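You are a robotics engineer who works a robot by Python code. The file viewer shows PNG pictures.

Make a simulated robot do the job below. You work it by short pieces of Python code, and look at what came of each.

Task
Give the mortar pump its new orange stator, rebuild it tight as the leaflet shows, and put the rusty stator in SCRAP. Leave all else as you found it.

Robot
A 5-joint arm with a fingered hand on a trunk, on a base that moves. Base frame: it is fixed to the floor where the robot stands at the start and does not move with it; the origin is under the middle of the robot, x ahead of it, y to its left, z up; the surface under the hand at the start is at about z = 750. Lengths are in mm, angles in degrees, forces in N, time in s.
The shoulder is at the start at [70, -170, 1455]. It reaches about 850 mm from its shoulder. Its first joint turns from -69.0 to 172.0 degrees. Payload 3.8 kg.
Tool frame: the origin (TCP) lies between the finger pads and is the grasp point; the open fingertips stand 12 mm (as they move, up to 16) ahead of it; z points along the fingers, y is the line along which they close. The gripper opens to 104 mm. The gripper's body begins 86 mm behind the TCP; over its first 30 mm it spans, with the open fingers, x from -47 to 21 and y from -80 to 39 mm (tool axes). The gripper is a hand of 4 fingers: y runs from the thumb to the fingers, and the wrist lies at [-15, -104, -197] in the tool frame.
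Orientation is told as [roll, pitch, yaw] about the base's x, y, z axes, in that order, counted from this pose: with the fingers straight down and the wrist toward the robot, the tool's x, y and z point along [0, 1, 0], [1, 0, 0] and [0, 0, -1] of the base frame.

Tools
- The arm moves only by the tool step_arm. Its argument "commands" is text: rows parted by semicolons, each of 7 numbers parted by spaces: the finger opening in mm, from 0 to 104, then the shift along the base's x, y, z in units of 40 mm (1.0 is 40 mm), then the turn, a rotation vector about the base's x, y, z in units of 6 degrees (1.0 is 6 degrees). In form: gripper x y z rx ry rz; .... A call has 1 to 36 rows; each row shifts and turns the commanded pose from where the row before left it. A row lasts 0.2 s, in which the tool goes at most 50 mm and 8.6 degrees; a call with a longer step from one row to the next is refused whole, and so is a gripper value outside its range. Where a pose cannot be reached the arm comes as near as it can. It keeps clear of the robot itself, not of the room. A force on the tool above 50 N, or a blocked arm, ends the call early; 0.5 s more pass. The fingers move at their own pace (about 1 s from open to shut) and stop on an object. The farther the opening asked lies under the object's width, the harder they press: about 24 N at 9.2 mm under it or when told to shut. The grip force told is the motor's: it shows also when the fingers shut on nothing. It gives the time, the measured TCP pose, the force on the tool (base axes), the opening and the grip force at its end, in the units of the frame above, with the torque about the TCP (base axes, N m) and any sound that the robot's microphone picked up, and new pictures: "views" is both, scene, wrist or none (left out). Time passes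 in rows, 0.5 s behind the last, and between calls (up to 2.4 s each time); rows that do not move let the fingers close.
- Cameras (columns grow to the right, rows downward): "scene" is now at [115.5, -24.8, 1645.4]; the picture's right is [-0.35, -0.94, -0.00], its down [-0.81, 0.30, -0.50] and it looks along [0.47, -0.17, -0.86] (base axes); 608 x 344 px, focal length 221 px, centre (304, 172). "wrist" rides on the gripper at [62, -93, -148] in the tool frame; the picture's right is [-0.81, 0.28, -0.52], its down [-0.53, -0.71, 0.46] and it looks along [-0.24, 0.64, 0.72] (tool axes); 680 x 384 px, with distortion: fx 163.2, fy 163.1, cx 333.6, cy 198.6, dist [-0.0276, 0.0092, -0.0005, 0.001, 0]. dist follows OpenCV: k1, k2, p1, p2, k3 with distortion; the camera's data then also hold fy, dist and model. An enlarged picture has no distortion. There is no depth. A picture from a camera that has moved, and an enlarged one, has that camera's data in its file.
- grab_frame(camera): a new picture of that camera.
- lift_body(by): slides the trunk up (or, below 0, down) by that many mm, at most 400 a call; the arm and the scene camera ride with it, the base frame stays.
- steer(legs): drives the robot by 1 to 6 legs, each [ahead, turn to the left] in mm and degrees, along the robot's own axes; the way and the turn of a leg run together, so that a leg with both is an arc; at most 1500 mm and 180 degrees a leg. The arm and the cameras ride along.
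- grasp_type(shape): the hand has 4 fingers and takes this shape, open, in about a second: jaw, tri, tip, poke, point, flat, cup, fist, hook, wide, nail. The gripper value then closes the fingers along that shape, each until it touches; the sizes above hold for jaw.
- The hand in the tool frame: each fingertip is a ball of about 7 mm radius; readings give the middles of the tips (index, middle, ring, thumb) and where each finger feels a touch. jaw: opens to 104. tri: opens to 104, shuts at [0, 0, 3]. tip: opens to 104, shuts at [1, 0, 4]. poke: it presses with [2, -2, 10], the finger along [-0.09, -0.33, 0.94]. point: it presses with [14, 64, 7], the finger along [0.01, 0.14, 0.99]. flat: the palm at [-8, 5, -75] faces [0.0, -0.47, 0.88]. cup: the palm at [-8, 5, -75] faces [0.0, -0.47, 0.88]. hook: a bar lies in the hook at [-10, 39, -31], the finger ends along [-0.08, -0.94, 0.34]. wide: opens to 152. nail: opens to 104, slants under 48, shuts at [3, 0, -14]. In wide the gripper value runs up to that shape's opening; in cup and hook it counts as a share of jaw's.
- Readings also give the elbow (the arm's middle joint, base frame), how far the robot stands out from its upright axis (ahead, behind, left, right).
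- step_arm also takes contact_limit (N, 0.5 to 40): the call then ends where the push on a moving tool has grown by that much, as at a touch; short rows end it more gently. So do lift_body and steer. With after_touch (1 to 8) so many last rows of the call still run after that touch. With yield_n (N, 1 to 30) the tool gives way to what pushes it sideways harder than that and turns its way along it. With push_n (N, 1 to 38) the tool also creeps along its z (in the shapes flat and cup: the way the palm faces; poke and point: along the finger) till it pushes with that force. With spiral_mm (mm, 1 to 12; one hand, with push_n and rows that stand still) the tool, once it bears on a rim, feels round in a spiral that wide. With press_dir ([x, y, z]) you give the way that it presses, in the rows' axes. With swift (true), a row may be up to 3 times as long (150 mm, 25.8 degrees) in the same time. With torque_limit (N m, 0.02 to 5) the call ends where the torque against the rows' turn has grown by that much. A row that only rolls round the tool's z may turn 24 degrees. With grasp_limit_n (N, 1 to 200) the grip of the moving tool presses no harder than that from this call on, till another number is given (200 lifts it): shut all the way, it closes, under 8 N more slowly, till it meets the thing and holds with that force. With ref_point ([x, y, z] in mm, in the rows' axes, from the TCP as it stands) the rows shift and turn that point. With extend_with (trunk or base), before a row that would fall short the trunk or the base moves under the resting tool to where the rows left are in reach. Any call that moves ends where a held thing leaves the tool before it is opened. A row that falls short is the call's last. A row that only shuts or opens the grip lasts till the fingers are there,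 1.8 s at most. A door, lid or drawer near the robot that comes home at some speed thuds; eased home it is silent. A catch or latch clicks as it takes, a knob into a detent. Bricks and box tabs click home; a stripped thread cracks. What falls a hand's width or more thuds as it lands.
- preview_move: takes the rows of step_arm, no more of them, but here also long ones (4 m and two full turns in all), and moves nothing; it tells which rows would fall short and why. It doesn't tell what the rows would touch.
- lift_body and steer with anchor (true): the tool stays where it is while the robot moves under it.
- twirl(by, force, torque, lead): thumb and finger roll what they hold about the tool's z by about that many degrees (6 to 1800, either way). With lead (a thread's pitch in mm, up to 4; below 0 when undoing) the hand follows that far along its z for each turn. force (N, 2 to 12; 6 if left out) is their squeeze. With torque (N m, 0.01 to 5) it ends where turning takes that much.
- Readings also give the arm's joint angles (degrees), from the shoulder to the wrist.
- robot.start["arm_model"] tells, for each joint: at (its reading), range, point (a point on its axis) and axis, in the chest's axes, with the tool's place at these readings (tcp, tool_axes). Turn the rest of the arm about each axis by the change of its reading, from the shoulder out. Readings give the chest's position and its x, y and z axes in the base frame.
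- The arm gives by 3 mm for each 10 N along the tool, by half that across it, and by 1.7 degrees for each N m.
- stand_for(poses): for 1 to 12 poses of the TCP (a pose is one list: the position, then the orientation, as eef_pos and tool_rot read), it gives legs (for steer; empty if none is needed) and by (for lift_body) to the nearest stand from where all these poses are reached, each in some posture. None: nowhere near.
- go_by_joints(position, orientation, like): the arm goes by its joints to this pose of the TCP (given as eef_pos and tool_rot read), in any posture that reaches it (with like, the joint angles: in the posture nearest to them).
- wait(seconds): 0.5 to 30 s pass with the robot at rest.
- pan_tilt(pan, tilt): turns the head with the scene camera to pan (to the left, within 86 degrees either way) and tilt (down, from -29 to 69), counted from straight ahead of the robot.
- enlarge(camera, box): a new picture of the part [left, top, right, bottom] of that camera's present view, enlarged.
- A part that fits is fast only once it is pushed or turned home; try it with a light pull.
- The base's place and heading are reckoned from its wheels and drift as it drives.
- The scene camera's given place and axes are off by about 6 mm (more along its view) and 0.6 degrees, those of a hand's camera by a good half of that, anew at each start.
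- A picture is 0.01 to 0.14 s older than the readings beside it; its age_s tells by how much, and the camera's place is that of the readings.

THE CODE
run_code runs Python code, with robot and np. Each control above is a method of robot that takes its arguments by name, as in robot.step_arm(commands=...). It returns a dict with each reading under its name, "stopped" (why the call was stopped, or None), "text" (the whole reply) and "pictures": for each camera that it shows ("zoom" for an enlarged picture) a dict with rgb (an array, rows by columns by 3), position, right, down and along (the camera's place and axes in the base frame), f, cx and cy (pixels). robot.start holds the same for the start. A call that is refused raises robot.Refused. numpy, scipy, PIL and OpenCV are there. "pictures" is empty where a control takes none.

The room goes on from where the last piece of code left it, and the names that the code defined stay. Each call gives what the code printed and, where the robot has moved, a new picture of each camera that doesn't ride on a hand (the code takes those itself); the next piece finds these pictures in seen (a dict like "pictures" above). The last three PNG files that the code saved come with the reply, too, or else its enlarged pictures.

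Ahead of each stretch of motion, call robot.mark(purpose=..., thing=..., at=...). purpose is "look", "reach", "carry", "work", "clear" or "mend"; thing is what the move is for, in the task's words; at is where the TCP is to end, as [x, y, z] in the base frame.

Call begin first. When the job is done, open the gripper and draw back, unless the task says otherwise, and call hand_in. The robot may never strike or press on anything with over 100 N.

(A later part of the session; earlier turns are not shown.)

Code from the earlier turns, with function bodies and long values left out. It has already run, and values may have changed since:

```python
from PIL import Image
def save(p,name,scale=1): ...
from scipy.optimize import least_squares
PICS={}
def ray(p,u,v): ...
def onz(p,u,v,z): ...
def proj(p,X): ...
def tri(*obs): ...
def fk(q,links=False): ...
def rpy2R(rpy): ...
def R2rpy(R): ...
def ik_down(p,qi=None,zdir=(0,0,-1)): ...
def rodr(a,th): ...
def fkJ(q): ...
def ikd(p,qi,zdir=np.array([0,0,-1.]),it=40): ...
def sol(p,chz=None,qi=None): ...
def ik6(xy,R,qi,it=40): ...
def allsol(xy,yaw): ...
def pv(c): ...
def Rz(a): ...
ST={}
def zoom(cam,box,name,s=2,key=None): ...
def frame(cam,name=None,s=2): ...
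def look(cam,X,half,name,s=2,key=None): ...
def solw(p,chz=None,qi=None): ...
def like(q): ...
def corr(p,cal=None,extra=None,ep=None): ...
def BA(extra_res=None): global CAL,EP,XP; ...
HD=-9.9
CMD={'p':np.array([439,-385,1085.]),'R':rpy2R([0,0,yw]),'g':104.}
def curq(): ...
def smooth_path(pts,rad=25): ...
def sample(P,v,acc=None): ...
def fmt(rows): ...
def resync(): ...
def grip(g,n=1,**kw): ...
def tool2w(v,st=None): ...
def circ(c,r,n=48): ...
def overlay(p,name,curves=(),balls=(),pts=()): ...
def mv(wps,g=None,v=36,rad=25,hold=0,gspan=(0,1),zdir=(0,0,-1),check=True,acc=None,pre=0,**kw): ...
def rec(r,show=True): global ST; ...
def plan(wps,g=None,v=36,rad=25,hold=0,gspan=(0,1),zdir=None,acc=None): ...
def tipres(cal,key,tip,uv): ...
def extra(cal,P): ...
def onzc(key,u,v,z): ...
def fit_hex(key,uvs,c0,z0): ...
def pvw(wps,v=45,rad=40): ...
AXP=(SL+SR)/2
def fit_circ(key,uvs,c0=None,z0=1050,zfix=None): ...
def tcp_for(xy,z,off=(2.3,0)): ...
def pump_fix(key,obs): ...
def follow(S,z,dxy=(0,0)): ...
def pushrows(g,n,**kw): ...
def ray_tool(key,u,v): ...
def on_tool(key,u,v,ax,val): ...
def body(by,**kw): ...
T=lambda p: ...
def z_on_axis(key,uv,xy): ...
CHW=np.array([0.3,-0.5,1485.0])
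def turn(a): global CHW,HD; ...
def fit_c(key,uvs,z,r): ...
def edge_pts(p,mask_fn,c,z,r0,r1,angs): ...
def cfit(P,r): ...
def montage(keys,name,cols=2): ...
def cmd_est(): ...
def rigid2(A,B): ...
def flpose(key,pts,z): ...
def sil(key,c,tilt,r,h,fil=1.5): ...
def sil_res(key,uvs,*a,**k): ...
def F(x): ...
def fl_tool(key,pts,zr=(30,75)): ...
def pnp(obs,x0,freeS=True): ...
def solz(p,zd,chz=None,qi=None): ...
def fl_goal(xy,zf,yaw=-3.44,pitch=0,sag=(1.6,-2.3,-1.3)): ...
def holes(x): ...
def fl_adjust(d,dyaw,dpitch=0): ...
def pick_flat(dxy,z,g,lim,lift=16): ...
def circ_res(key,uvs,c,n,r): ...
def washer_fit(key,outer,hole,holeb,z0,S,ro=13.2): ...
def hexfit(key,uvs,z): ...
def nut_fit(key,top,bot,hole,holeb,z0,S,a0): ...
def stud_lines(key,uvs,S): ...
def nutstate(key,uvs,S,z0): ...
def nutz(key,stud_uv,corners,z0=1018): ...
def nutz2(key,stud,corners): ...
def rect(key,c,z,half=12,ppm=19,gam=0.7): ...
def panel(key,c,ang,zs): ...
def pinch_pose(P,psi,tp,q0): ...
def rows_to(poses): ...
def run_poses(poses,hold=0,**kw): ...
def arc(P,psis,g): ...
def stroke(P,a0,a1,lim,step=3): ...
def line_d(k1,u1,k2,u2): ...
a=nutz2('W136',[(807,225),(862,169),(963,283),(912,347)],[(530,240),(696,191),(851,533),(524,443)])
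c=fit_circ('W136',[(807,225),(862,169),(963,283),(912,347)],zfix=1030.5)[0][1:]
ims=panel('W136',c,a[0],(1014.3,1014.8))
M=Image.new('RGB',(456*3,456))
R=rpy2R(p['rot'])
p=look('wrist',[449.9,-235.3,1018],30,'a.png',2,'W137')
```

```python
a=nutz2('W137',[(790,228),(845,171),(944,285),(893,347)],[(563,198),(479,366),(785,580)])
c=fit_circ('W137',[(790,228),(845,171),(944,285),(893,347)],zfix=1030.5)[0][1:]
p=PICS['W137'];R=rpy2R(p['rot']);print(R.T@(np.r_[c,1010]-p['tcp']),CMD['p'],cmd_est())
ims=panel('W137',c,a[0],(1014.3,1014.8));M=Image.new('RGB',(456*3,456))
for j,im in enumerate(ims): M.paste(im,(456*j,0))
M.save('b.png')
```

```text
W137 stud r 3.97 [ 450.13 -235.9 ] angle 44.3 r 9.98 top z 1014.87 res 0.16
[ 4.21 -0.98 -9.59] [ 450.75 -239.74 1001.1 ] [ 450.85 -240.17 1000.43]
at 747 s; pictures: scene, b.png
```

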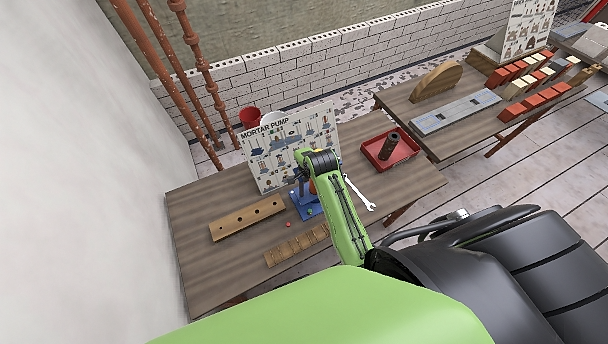

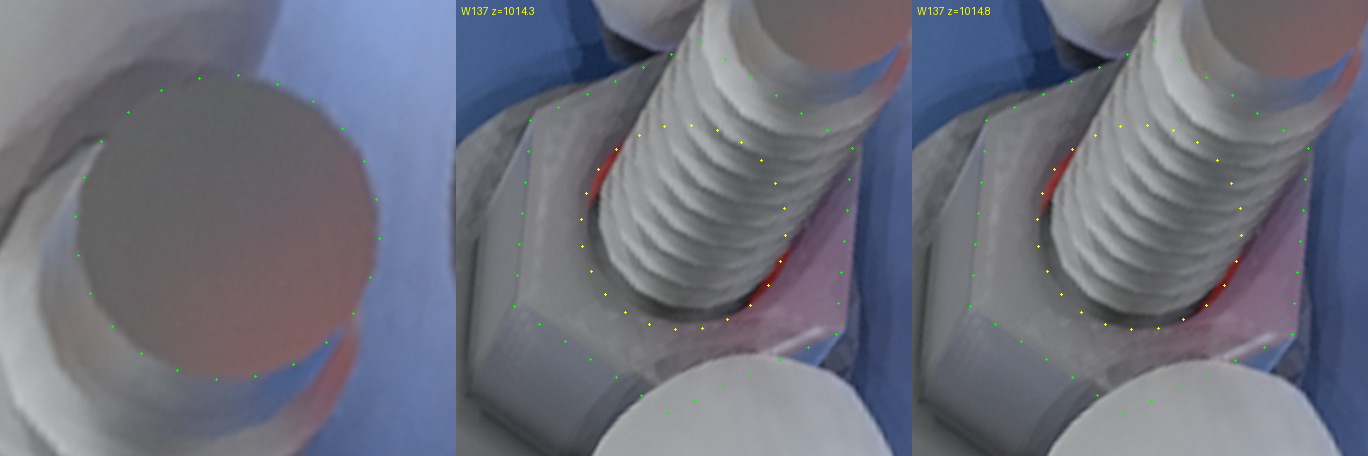

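```python
CMD['g']=22
ey=CMD['R'][:,1];zd=np.array([0,0,-1.])+0.07*ey
r=mv([CMD['p']+[0.4,1.15,-0.7]],v=4,acc=4,check=False,zdir=zd,hold=1)
r=rec(robot.twirl(by=150,force=6))
print(ST['fingertips'])
p=look('wrist',[449.9,-235.3,1018],30,'a.png',2,'W138')
```

```text
pos [451.3, -239.4, 999.7] rot [0.0, -3.9, -10.4] F [-0.5, -0.9, 0.3] M [0.01, 0.0, 0.0] w 22.6 g 0.2 chz 1483.7   
   rows 2 err [ 0.15 -0.81 -0.7 ] [ 0.02  0.1  -0.13]
pos [450.8, -239.0, 1000.0] rot [0.0, -3.9, -10.3] F [0.1, 0.9, -1.5] M [0.0, -0.04, 0.0] w 21.2 g 0.1 chz 1484.5 STOP: it turns too hard, or the strokes slip, at about 0.16 N m {'mean force': [-0.18, -0.99, 0.59], 'fingers rolled': 83.0, 'strokes': 3}
[[2.3, 18.0, -13.0], [-8.4, -2.3, -50.0], [-25.0, -5.7, -57.4], [3.2, -18.4, -14.6]]
at 757 s; pictures: scene, a.png
```

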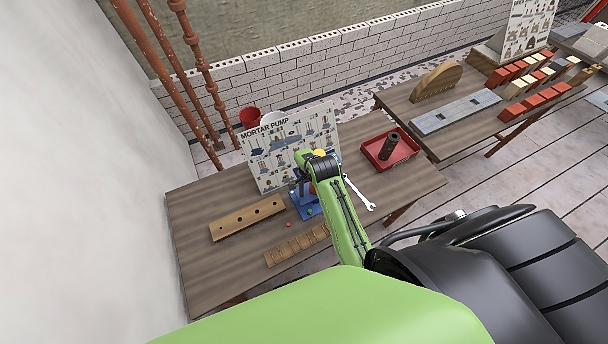

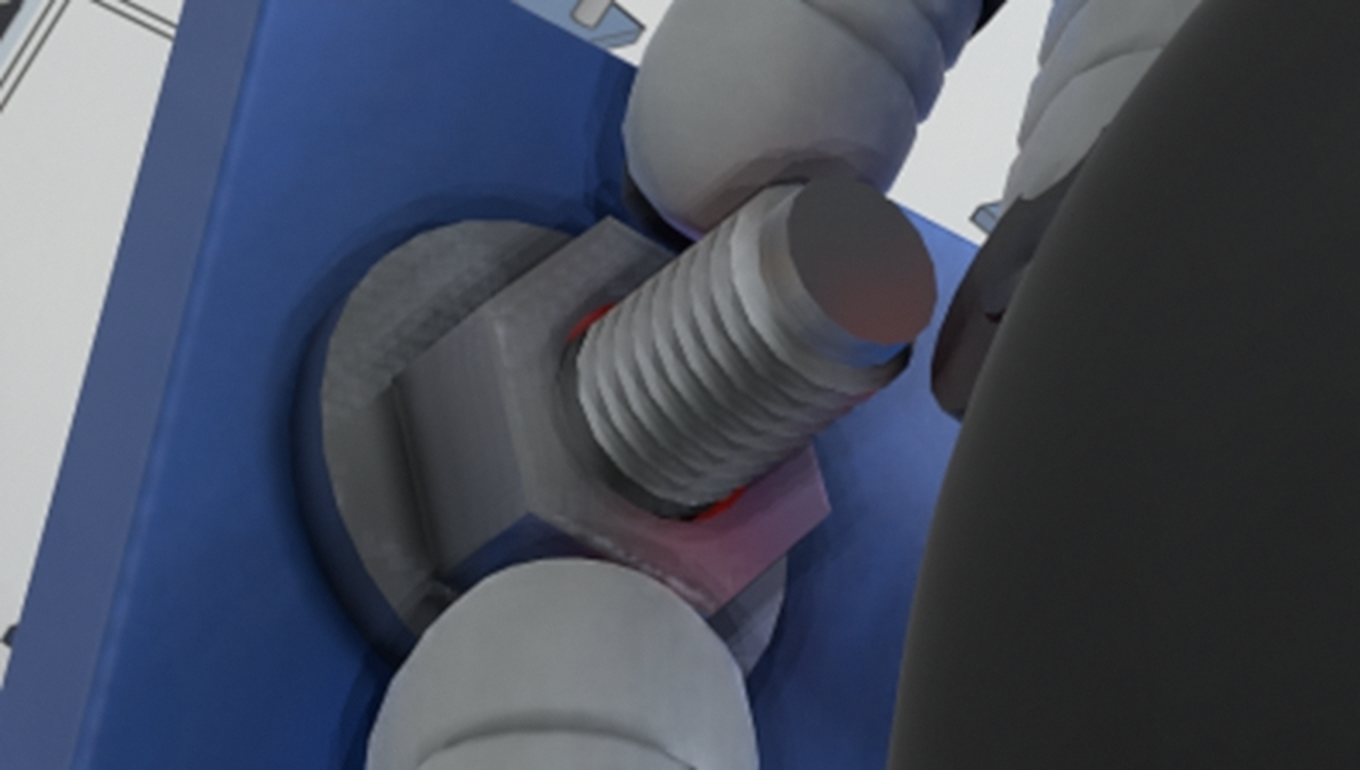

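```python
S_=[(787,232),(838,175),(937,290),(890,345)]
a=nutz2('W138',S_,[(487,311),(609,217),(831,510),(531,511),(708,617)])
c=fit_circ('W138',S_,zfix=1030.5)[0][1:]
p=PICS['W138'];R=rpy2R(p['rot']);print(R.T@(np.r_[c,1010]-p['tcp']),CMD['p'],cmd_est())
ims=panel('W138',c,a[0],(1014.3,1014.8));M=Image.new('RGB',(456*3,456))
for j,im in enumerate(ims): M.paste(im,(456*j,0))
M.save('b.png')
```

```text
W138 stud r 3.96 [ 449.22 -235.72] angle 21.3 r 9.72 top z 1014.74 res 0.23
[  2.94  -1.46 -10.12] [ 451.15 -238.59 1000.4 ] [ 450.62 -239.19 1000.73]
at 757 s; pictures: scene, b.png
```

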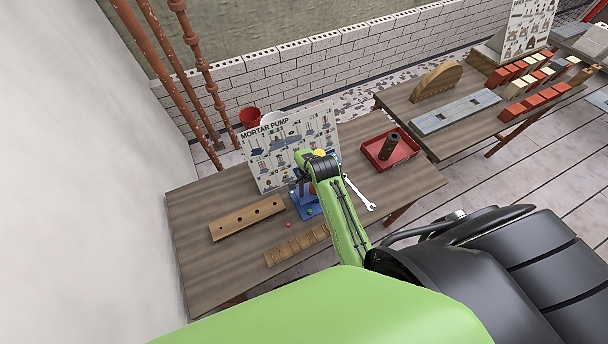

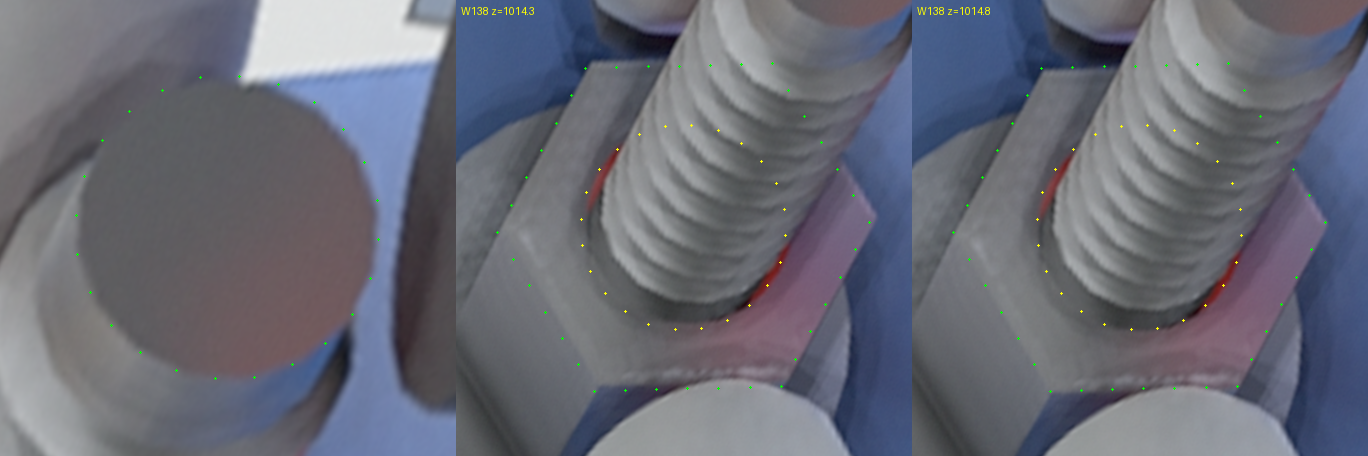

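```python
r=rec(robot.twirl(by=120,force=10))
print(ST['fingertips'])
p=look('wrist',[449.9,-235.3,1018],30,'a.png',2,'W139')
```

```text
pos [450.9, -239.1, 999.7] rot [0.1, -4.1, -10.5] F [0.0, 0.3, 0.3] M [0.01, -0.02, -0.01] w 21.3 g 0.0 chz 1484.5 STOP: it turns too hard, or the strokes slip, at about 0.19 N m {'mean force': [0.38, 0.15, 0.53], 'fingers rolled': 49.0, 'strokes': 2}
[[2.8, 18.3, -13.9], [-7.9, -3.8, -50.8], [-26.1, -6.0, -59.2], [3.2, -18.4, -14.6]]
at 764 s; pictures: scene, a.png
```

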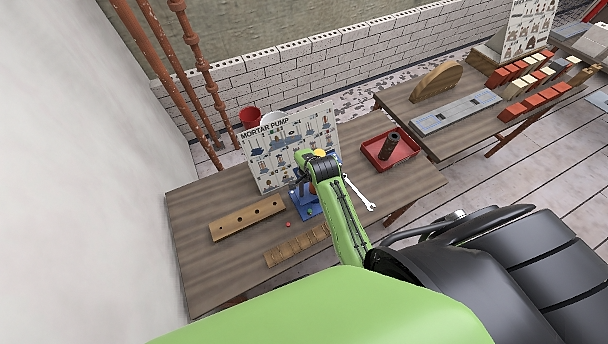

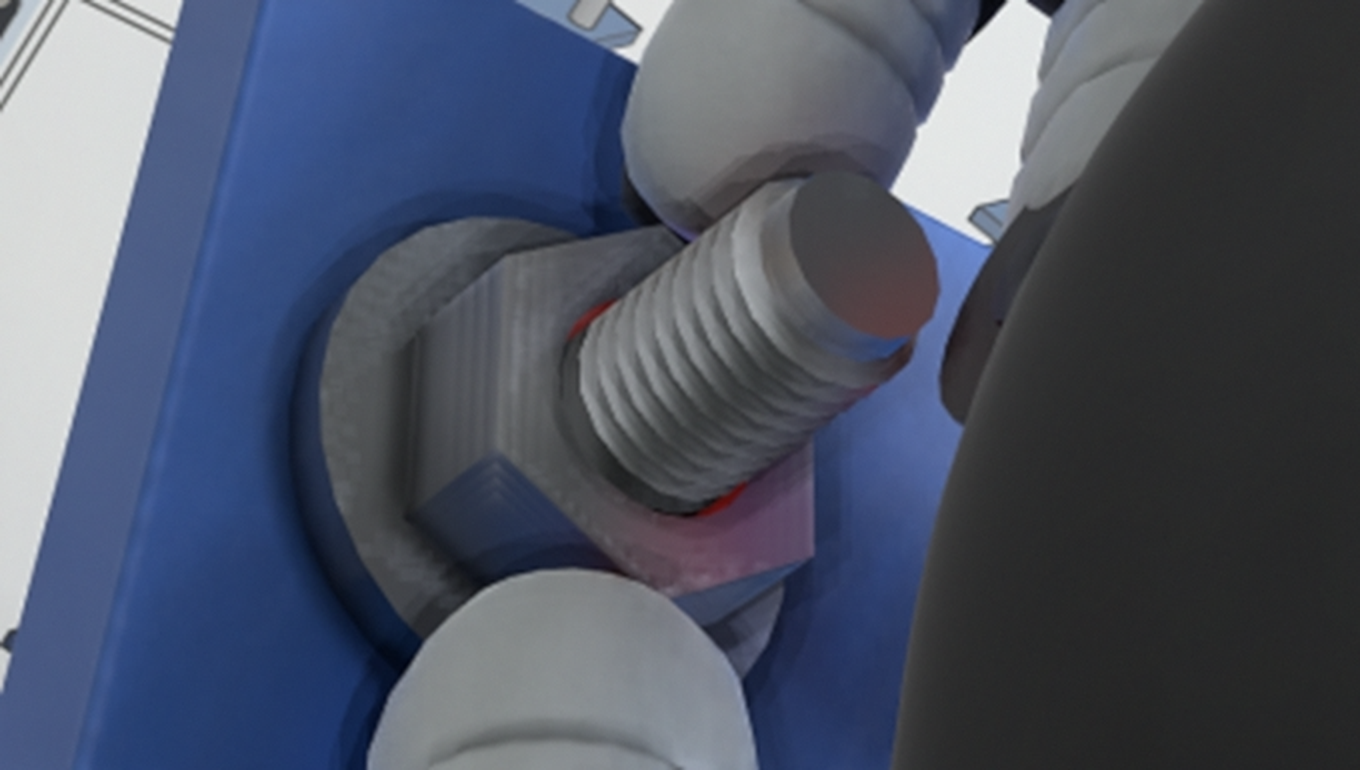

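```python
S_=[(789,228),(840,171),(940,285),(892,340)]
a=nutz2('W139',S_,[(499,260),(660,224),(815,555),(495,453),(670,597)])
c=fit_circ('W139',S_,zfix=1030.5)[0][1:]
p=PICS['W139'];R=rpy2R(p['rot']);o=R.T@(np.r_[c,1012]-p['tcp']);print(o,CMD['p'],cmd_est())
tp=np.array([3.0,-0.6,-11.5])
def pinch_pose(P,psi,tp,q0,pitch=3.0):
    def f(q):
        p,R=fkJ(q)[:2];R=Rz(HD)@R;p=Rz(HD)@p+CHW
        y=R[:,1];return np.r_[p+R@tp-P,300*(y[2]-np.sin(np.radians(pitch))),300*(np.arctan2(y[1],y[0])-np.radians(psi))]
    s=least_squares(f,q0);p,R=fkJ(s.x)[:2];R=Rz(HD)@R;p=Rz(HD)@p+CHW
    return s.x,p,R,np.abs(s.fun).max()
PL=CMD['p']+CMD['R']@[o[0],o[1],-11.5];print(PL,CMD['R'][2,1])
for s in (20,15,10,5,0,-10,-14,-16):
    q,p,R,e=pinch_pose(PL,s,tp,curq());print(s,q,'lean',np.degrees(np.arcsin(R[2,0])).round(1),'stud top in tool',R.T@(np.r_[PL[:2],1030.9]-p),'coupling shoulder',R.T@(np.r_[AXP,1058]-p))
print(robot.preview_move(commands=fmt(rows_to(arc(PL,np.linspace(-10.4,14,6)[1:],20))))['text'])
```

```text
W139 stud r 3.96 [ 449.2  -235.88] angle 5.3 r 9.76 top z 1014.76 res 0.33
[  2.88  -1.37 -12.42] [ 451.15 -238.59 1000.4 ] [ 450.8  -238.99 1000.63]
[ 449.53 -235.37 1011.78] 0.06982820953249533
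20 [ -4.63  -2.72 108.17 -57.42 -39.27] lean -24.8 stud top in tool [ -5.02   0.4  -28.83] coupling shoulder [-71.1  -23.62 -29.54]
15 [ -3.42  -2.13 107.91 -60.46 -32.3 ] lean -19.9 stud top in tool [ -3.5    0.4  -29.46] coupling shoulder [-71.05 -18.33 -34.9 ]
10 [ -2.57  -1.6  107.65 -62.6  -25.61] lean -15.5 stud top in tool [ -2.1   0.4 -29.9] coupling shoulder [-70.43 -12.88 -39.84]
5 [ -2.01  -1.11 107.45 -64.06 -19.09] lean -11.4 stud top in tool [ -0.79   0.4  -30.22] coupling shoulder [-69.2   -7.33 -44.48]
0 [ -1.72  -0.66 107.32 -64.99 -12.69] lean -7.6 stud top in tool [  0.47   0.4  -30.43] coupling shoulder [-67.34  -1.7  -48.87]
-10 [ -1.82   0.18 107.29 -65.48  -0.06] lean -0.2 stud top in tool [  2.92   0.4  -30.6 ] coupling shoulder [-61.6    9.59 -56.99]
-14 [ -2.11   0.49 107.37 -65.2    4.97] lean 2.7 stud top in tool [  3.9    0.4  -30.58] coupling shoulder [-58.49  14.05 -59.97]
-16 [ -2.3    0.64 107.42 -64.94   7.5 ] lean 4.2 stud top in tool [  4.39   0.4  -30.55] coupling shoulder [-56.76  16.27 -61.4 ]
every row is in reach
fingertips at the last pose, as now bent (base frame): [[467.0, -231.0, 1016.0], [444.0, -234.0, 1053.0], [444.0, -248.0, 1066.0], [431.0, -239.0, 1014.0]]
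at 764 s; pictures: scene
```

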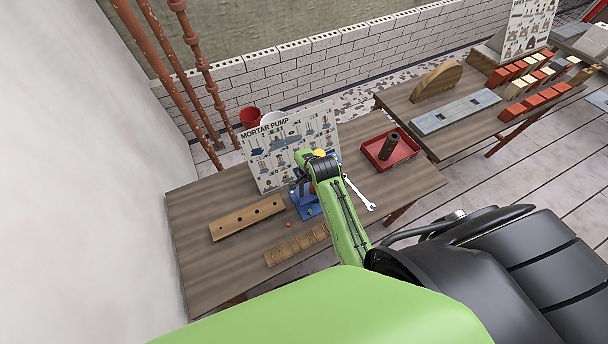

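```python
PL=np.array([449.8,-235.5,1012.6])
r=run_poses(arc(PL,np.linspace(-10.4,14,7)[1:],21.3),hold=1)
print(ST['fingertips'])
p=look('wrist',[449.9,-235.3,1018],34,'a.png',2,'W140')
```

```text
pos [452.9, -241.6, 1004.2] rot [-18.9, -2.9, 13.9] F [0.0, -2.7, 3.2] M [0.11, 0.03, 0.01] w 21.8 g 0.0 chz 1484.5   {'touch': [None, [-5.1, 2.0, -26.0], None, None]}
   err [0.42 0.01 1.45] [ 0.09  0.1  -0.1 ]
[[2.0, 18.1, -14.0], [-9.3, -3.0, -47.1], [-25.3, -7.6, -54.9], [3.0, -17.4, -15.7]]
at 766 s; pictures: scene, a.png
```

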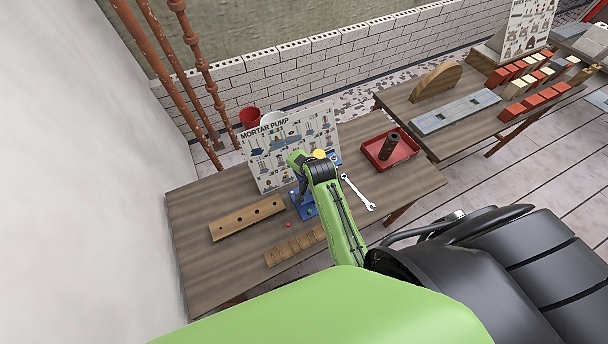

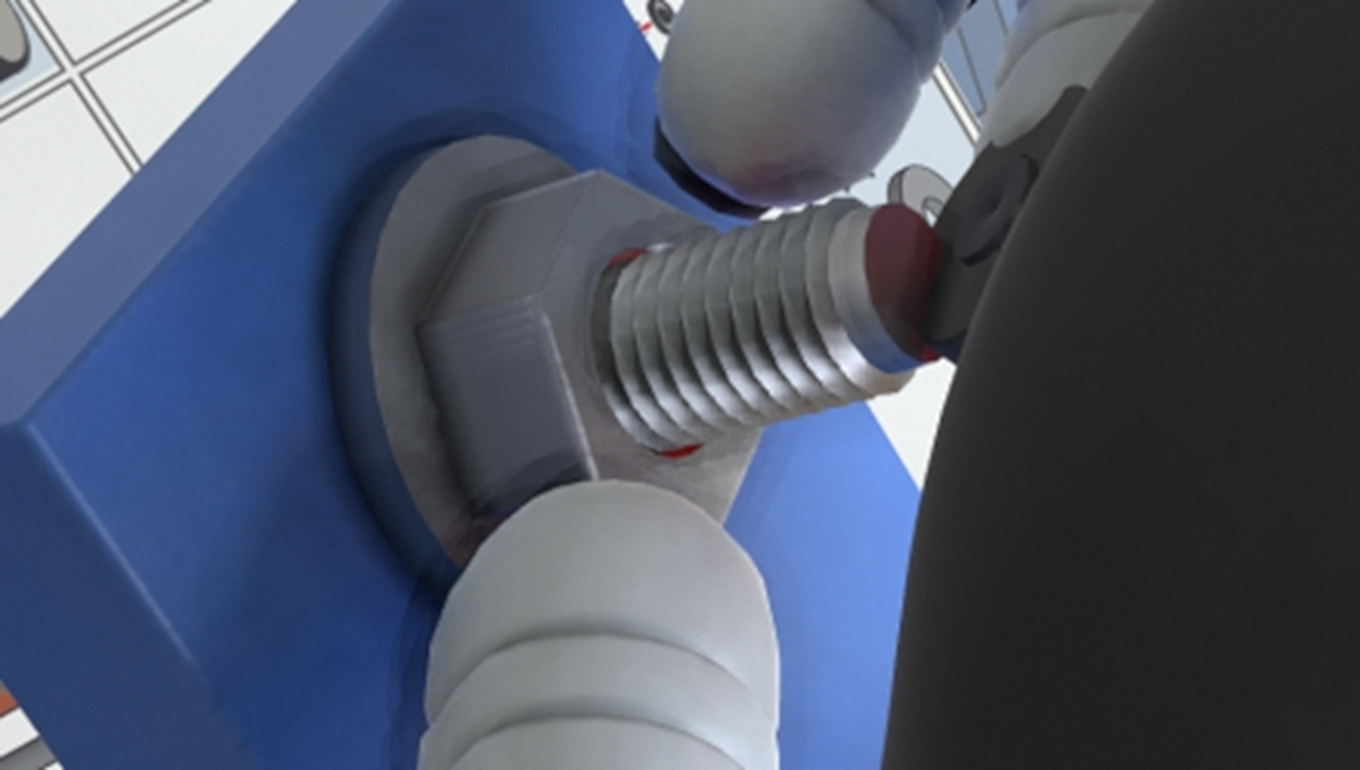

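```python
r=grip(0,1,grasp_limit_n=18)
p=look('wrist',[449.9,-235.3,1018],34,'b.png',2,'W141')
r=run_poses(arc(PL+[0,0,-0.5],np.linspace(14,-13,10)[1:],0),hold=2,torque_limit=0.35)
print(ST['fingertips'])
p=look('wrist',[449.9,-235.3,1018],30,'a.png',2,'W142')
```

```text
pos [452.9, -241.2, 1004.0] rot [-18.9, -2.9, 14.0] F [1.8, -0.9, 2.6] M [0.04, 0.05, 0.04] w 14.7 g 18.1 chz 1484.5   {'mean force': [1.2, -2.26, 3.11], 'touch': [[2.7, 9.8, -8.6], None, None, [6.7, -9.9, -9.9]]}
   tips [[3.4, 13.6, -14.1], [-8.9, -2.9, -49.6], [-25.7, -7.0, -58.2], [2.1, -15.3, -16.1]]
pos [451.3, -237.5, 1001.8] rot [1.7, -3.2, -12.6] F [-0.8, -2.7, 4.8] M [-0.02, -0.02, 0.12] w 12.5 g 17.9 chz 1484.5   {'mean force': [-1.11, -2.87, 4.38], 'touch': [[1.6, 9.4, -8.7], None, [-36.8, 19.1, -43.2], [5.3, -9.9, -8.5]]}
   err [0.91 0.81 1.25] [-0.25 -0.2   0.4 ]
[[3.0, 14.2, -13.0], [-9.0, -3.5, -58.8], [-25.4, -4.9, -65.1], [0.6, -14.6, -14.9]]
at 769 s; pictures: scene, b.png, a.png
```

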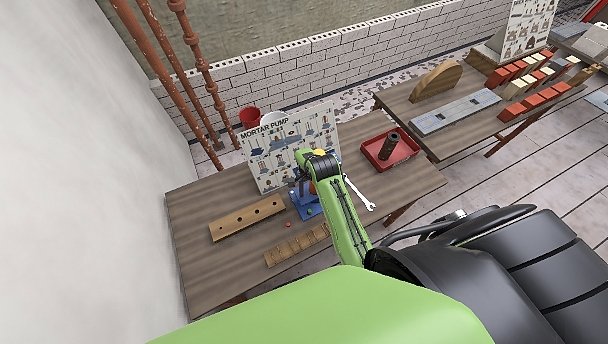

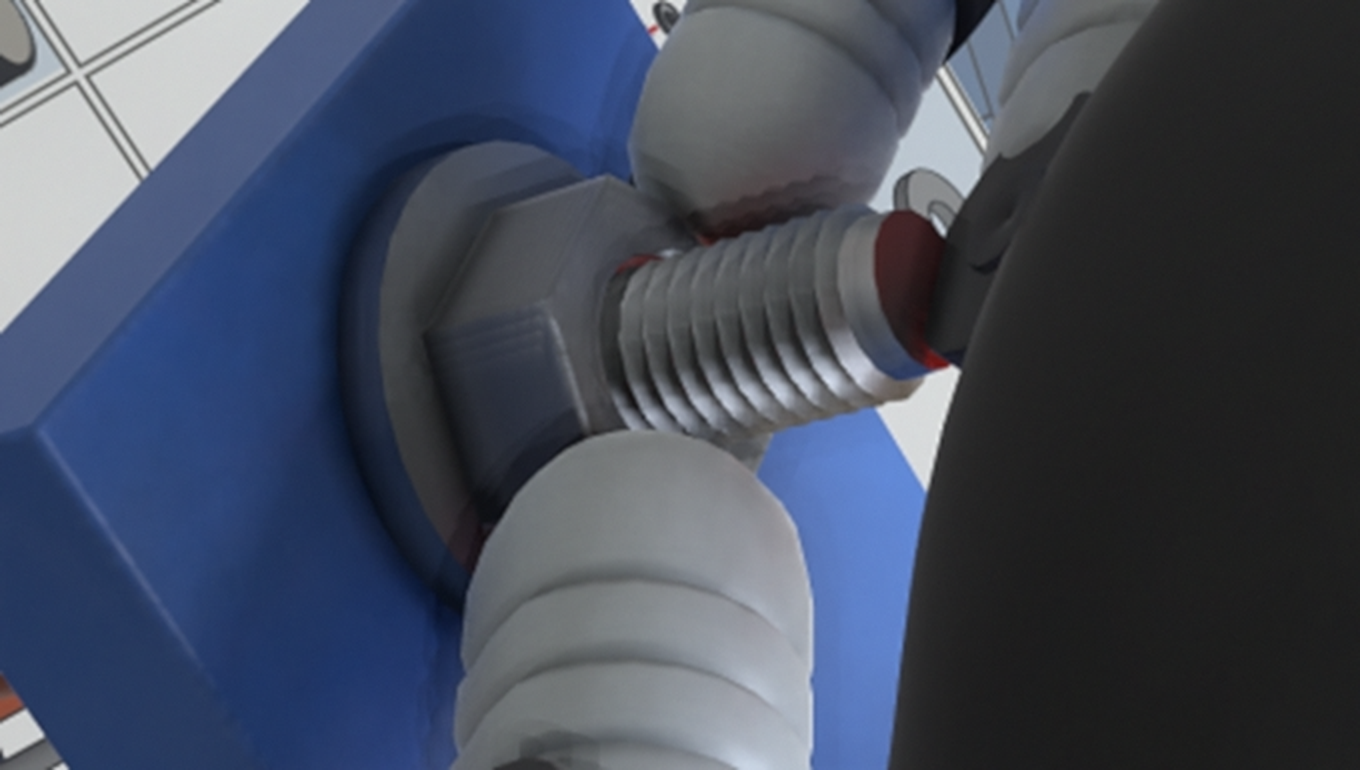

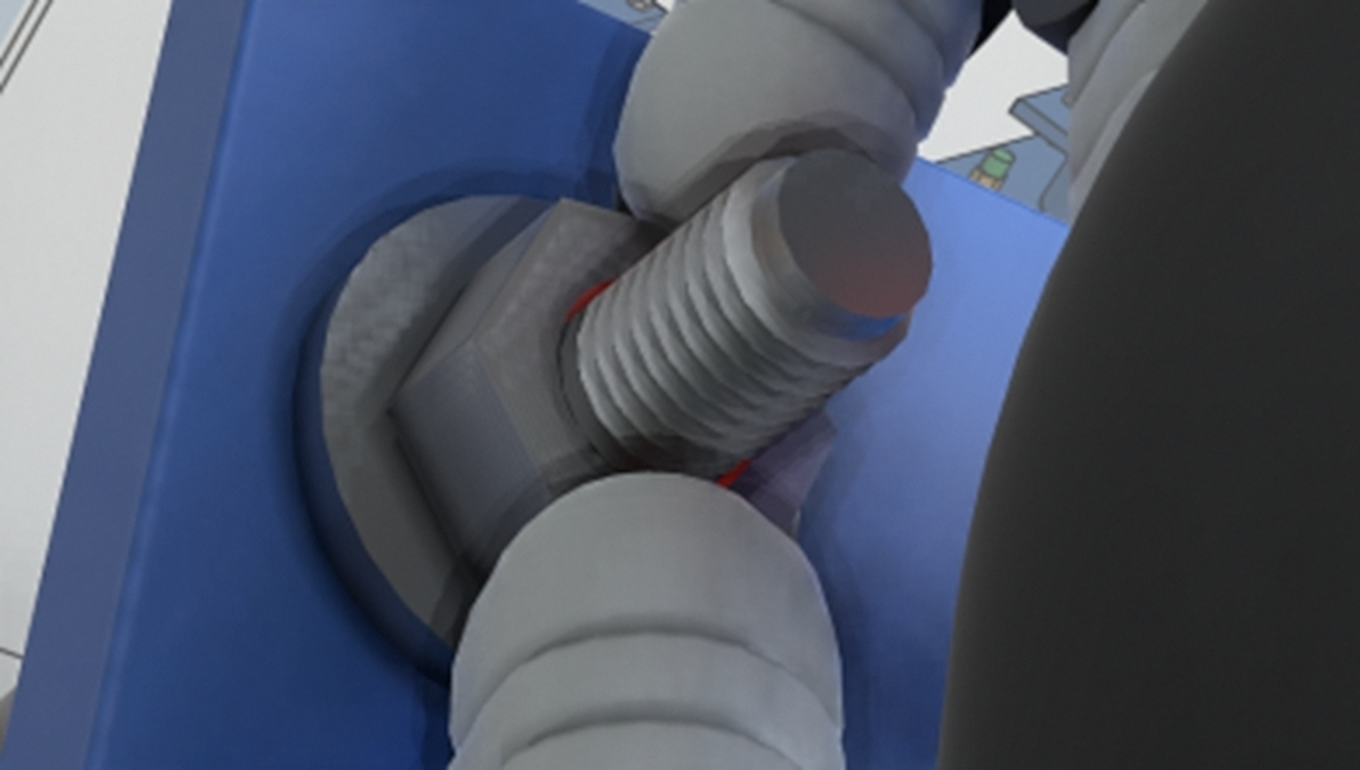

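```python
S_=[(778,205),(830,149),(933,262),(882,318)]
a=nutz2('W142',S_,[(561,197),(470,339),(836,430)])
c=fit_circ('W142',S_,zfix=1030.5)[0][1:]
ims=panel('W142',c,a[0],(1014.3,1014.8));M=Image.new('RGB',(456*3,456))
for j,im in enumerate(ims): M.paste(im,(456*j,0))
M.save('b.png')
```

```text
W142 stud r 4.00 [ 450.24 -235.62] angle 35.5 r 9.88 top z 1014.27 res 0.04
at 769 s; pictures: b.png
```

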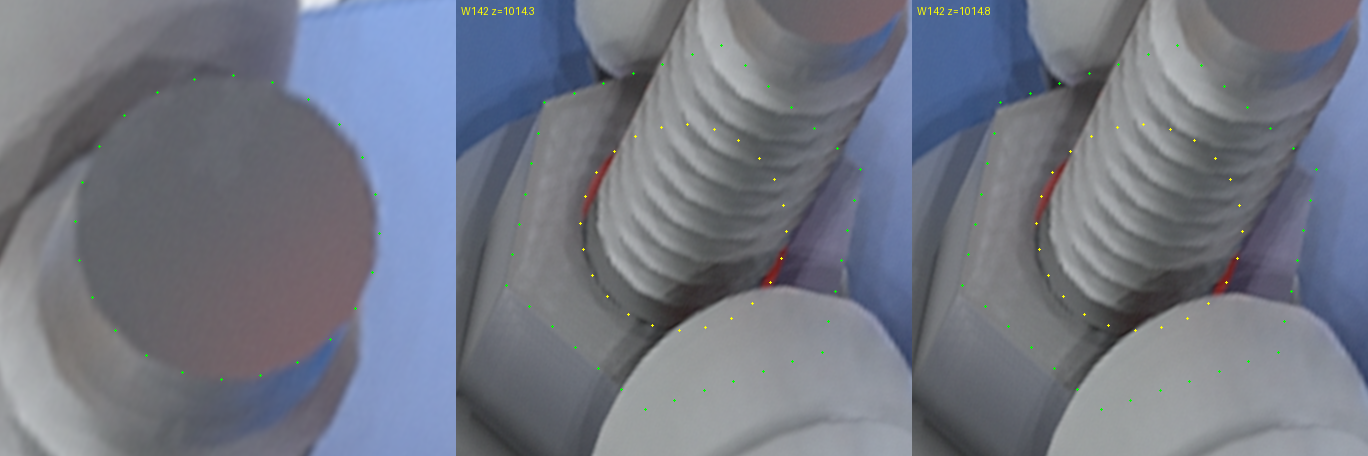

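```python
grip(20,1)
run_poses(arc(PL,np.linspace(-13,8,5)[1:],20))
r=grip(0,1,grasp_limit_n=200)
r=run_poses(arc(PL+[0,0,-0.3],np.linspace(8,-10.5,7)[1:],0),hold=2,torque_limit=0.35)
print(ST['fingertips'])
p=look('wrist',[449.9,-235.3,1018],30,'a.png',2,'W143')
```

```text
pos [450.4, -236.4, 1002.5] rot [1.6, -3.2, -12.3] F [0.2, 0.0, -0.2] M [0.0, -0.03, 0.01] w 19.1 g 0.0 chz 1484.5   {'mean force': [-0.47, -1.34, 0.69]}
   tips [[2.9, 16.5, -12.6], [-9.2, -5.0, -52.3], [-25.5, -6.8, -59.9], [2.4, -18.4, -13.7]]
pos [451.6, -242.1, 1003.3] rot [-13.8, -3.3, 8.1] F [0.7, -5.2, 2.9] M [0.1, -0.01, 0.03] w 19.8 g 0.0 chz 1484.6   {'touch': [None, [-4.3, 2.4, -27.3], None, None]}
   err [-0.12 -1.15  1.1 ] [ 0.05 -0.3   0.1 ]
pos [452.4, -240.6, 1004.1] rot [-13.8, -3.3, 8.1] F [-0.2, -1.3, 2.9] M [-0.01, 0.05, -0.01] w 11.3 g 23.9 chz 1484.5   {'mean force': [0.57, -2.95, 2.7], 'touch': [[0.0, 7.9, -8.5], None, None, [-0.1, -8.7, -7.9]]}
   tips [[2.2, 12.3, -12.8], [-8.4, -3.5, -53.6], [-24.5, -6.8, -61.7], [2.1, -14.8, -15.6]]
pos [450.6, -238.2, 1003.3] rot [0.1, -3.0, -10.5] F [0.8, -2.1, 3.0] M [-0.02, 0.0, 0.11] w 11.0 g 23.4 chz 1484.5   {'mean force': [1.52, -2.05, 3.7], 'touch': [[-0.5, 8.3, -8.0], None, None, [0.5, -8.8, -7.3]]}
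   err [0.16 0.45 2.46] [-0.02 -0.   -0.  ]
[[2.2, 12.3, -12.8], [-9.3, -3.8, -57.6], [-24.9, -5.3, -65.5], [1.4, -15.1, -14.9]]
at 775 s; pictures: scene, a.png
```

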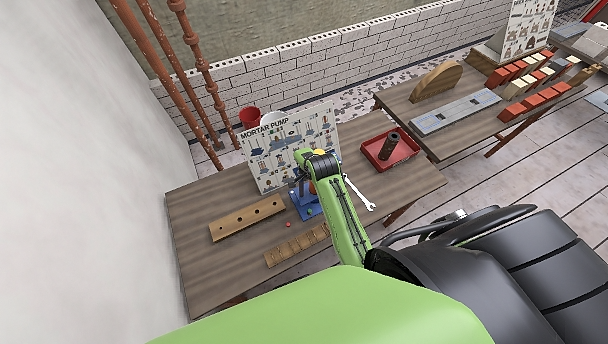

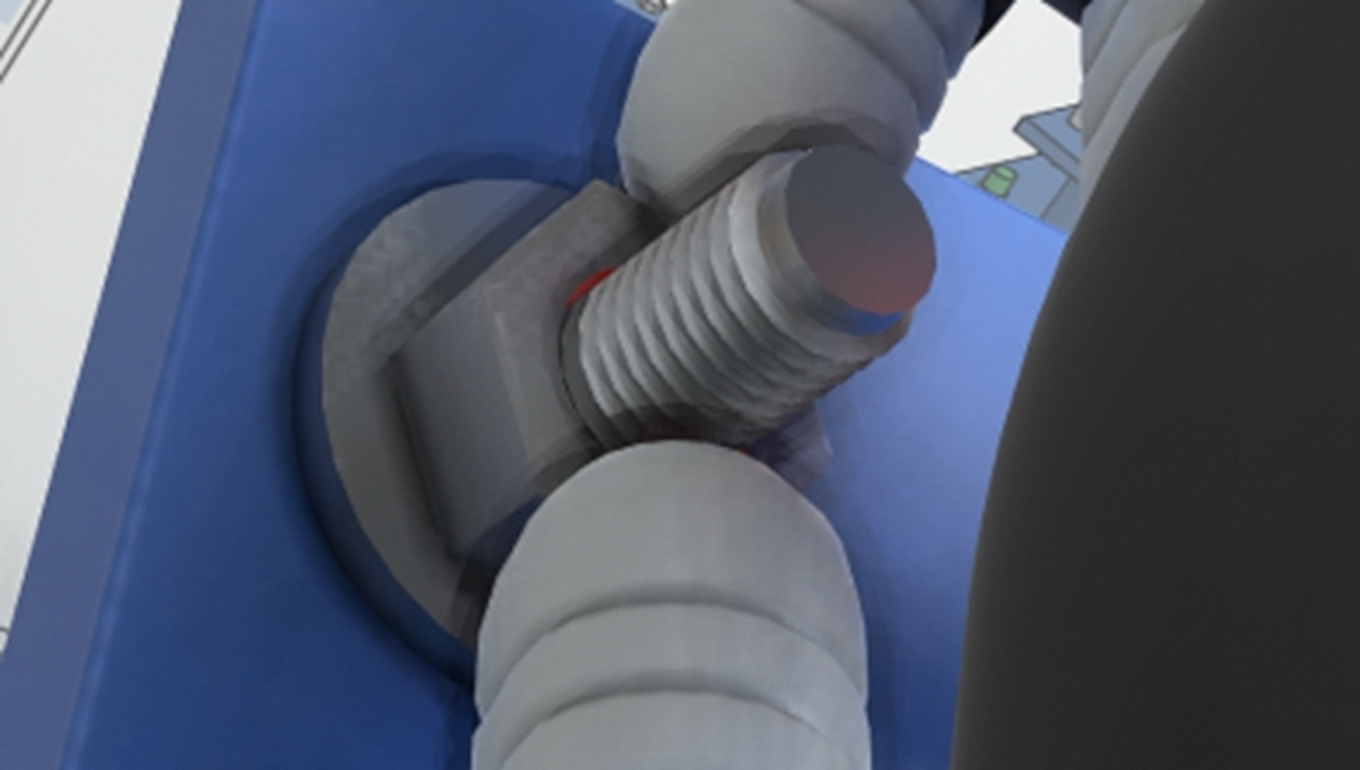

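```python
S_=[(784,200),(838,145),(937,258),(886,314)]
a=nutz2('W143',S_,[(597,178),(483,285),(833,455),(535,484)])
c=fit_circ('W143',S_,zfix=1030.5)[0][1:]
ims=panel('W143',c,a[0],(1014.2,1014.6));M=Image.new('RGB',(456*3,456))
for j,im in enumerate(ims): M.paste(im,(456*j,0))
M.save('b.png')
```

```text
W143 stud r 4.01 [ 450.84 -235.56] angle 25.3 r 9.80 top z 1014.48 res 0.19
at 775 s; pictures: b.png
```

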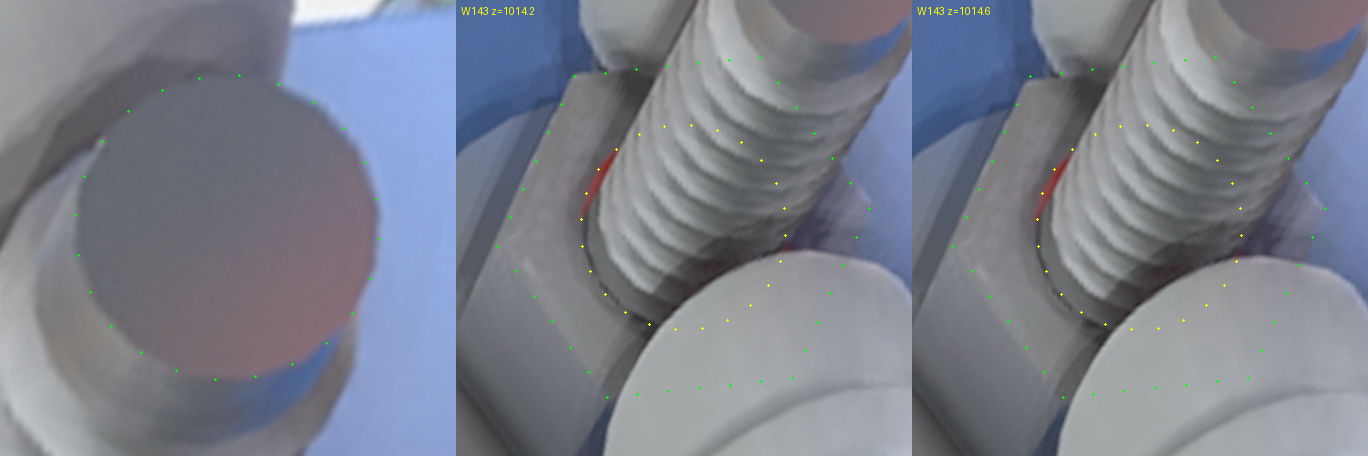

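```python
r=grip(20,1)
r=rec(robot.twirl(by=90,force=10))
print(ST['fingertips'])
p=look('wrist',[449.9,-235.3,1018],30,'a.png',2,'W144')
```

```text
pos [450.6, -238.1, 1003.2] rot [0.0, -3.0, -10.5] F [0.4, 0.2, -0.8] M [0.0, 0.02, 0.02] w 21.0 g 0.0 chz 1484.5   {'mean force': [-0.04, -0.6, 0.41]}
   tips [[2.1, 18.2, -14.2], [-8.7, -3.7, -48.7], [-24.8, -6.4, -57.4], [1.9, -18.3, -14.8]]
pos [450.7, -238.0, 1003.2] rot [0.1, -3.0, -10.5] F [0.5, -0.1, -0.5] M [-0.03, -0.01, 0.01] w 18.7 g 0.0 chz 1484.5 STOP: it turns too hard, or the strokes slip, at about 0.17 N m {'mean force': [-0.06, -0.89, 1.51], 'fingers rolled': 86.0, 'strokes': 5}
[[7.9, 17.3, -13.1], [-8.6, -3.2, -50.2], [-25.0, -5.3, -59.0], [-2.4, -16.7, -14.9]]
at 790 s; pictures: scene, a.png
```

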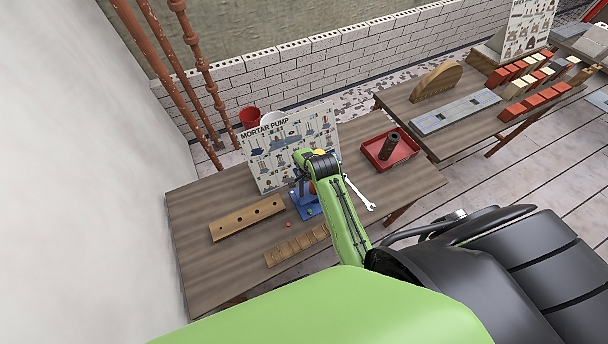

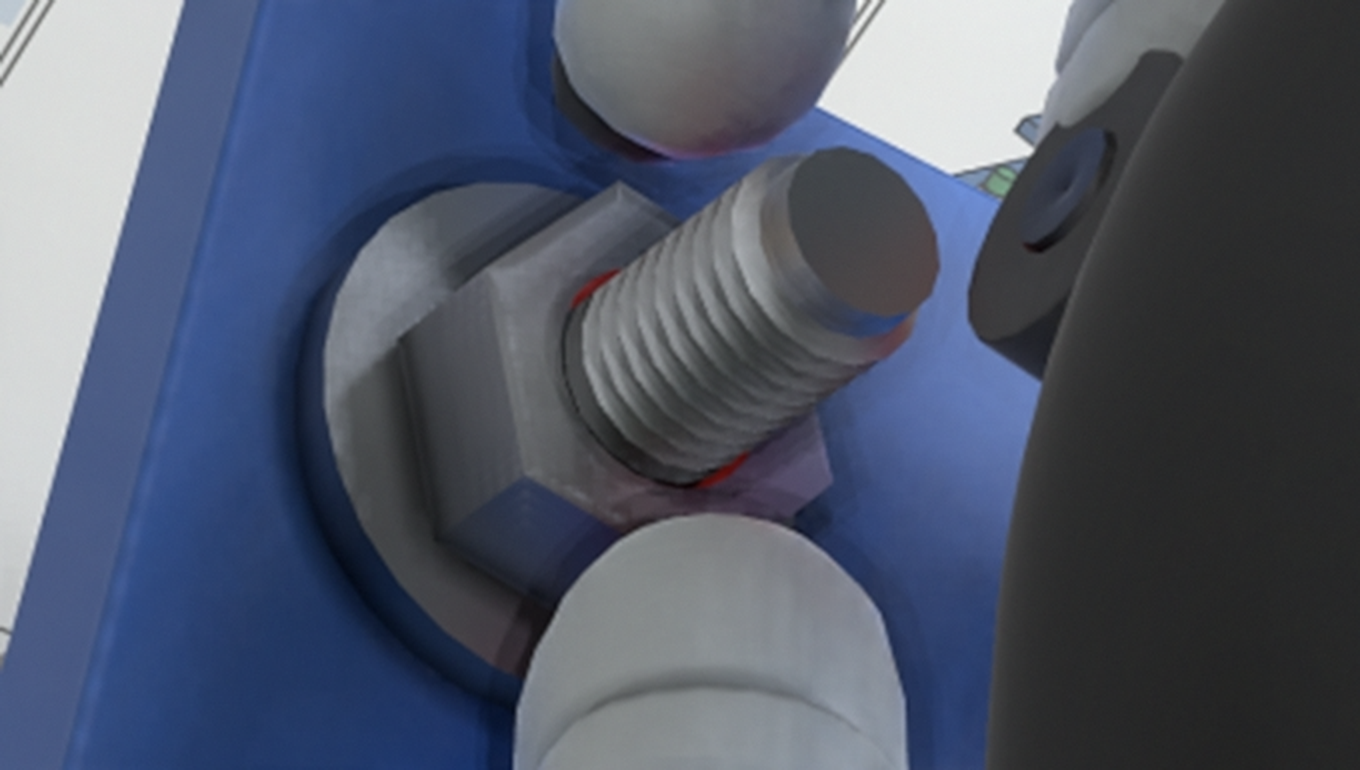

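```python
S_=[(788,203),(841,147),(940,260),(889,316)]
a=nutz2('W144',S_,[(619,180),(488,270),(833,478),(524,475)])
c=fit_circ('W144',S_,zfix=1030.5)[0][1:]
ims=panel('W144',c,a[0],(1014.2,1014.6));M=Image.new('RGB',(456*3,456))
for j,im in enumerate(ims): M.paste(im,(456*j,0))
M.save('b.png')
```

```text
W144 stud r 4.00 [ 450.9 -235.6] angle 19.5 r 9.90 top z 1014.36 res 0.11
at 790 s; pictures: b.png
```

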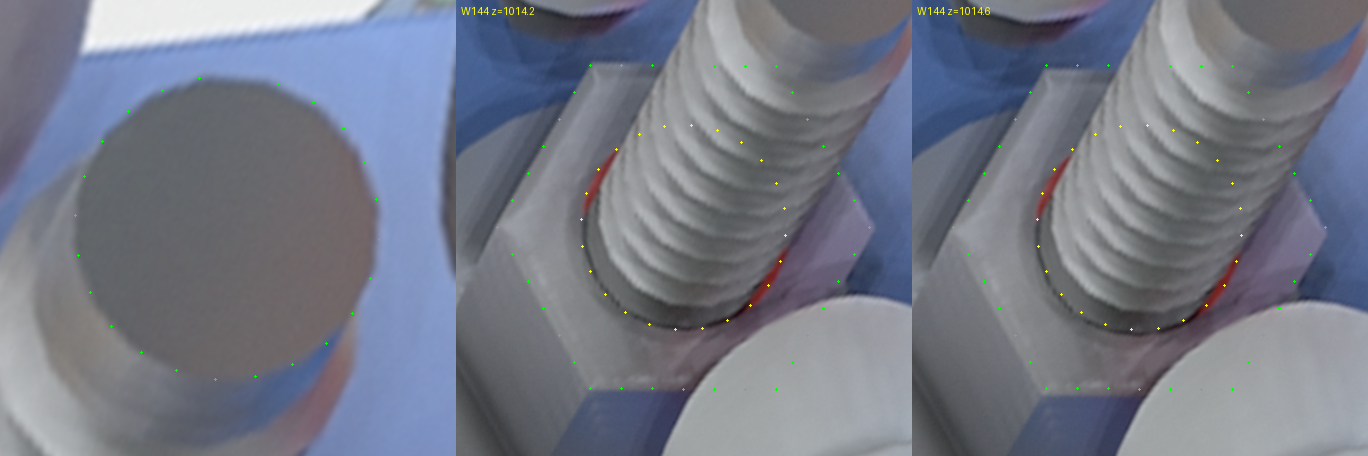

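```python
print(CMD['p'],cmd_est())
CMD['g']=22
ey=CMD['R'][:,1];zd=CMD['R'][:,2].copy()
r=mv([CMD['p']+[0.2,-0.2,-1.0]],v=4,acc=4,check=False,zdir=zd,hold=1)
if ST['eef_pos'][2]<1001.6:
    r=rec(robot.twirl(by=90,force=10))
print(ST['fingertips'])
p=look('wrist',[449.9,-235.3,1018],30,'a.png',2,'W145')
```

```text
[ 450.44 -238.65 1000.84] [ 450.   -239.21 1001.12]
pos [448.8, -239.2, 1000.2] rot [0.0, -3.0, -10.5] F [0.0, 0.2, 0.6] M [0.03, -0.01, -0.01] w 22.0 g 0.1 chz 1484.5   
   rows 2 err [-1.84 -0.35  0.36] [-0.12 -0.    0.03]
pos [450.8, -239.6, 1000.6] rot [0.1, -3.0, -10.5] F [0.0, 0.1, 0.2] M [0.06, 0.02, 0.01] w 21.0 g 0.1 chz 1484.5 STOP: it turns too hard, or the strokes slip, at about 0.17 N m {'mean force': [0.94, -0.59, 0.46], 'fingers rolled': 68.0, 'strokes': 3}
[[4.2, 17.9, -14.2], [-9.0, -2.9, -51.2], [-25.4, -4.8, -60.1], [0.6, -18.4, -15.8]]
at 799 s; pictures: scene, a.png
```

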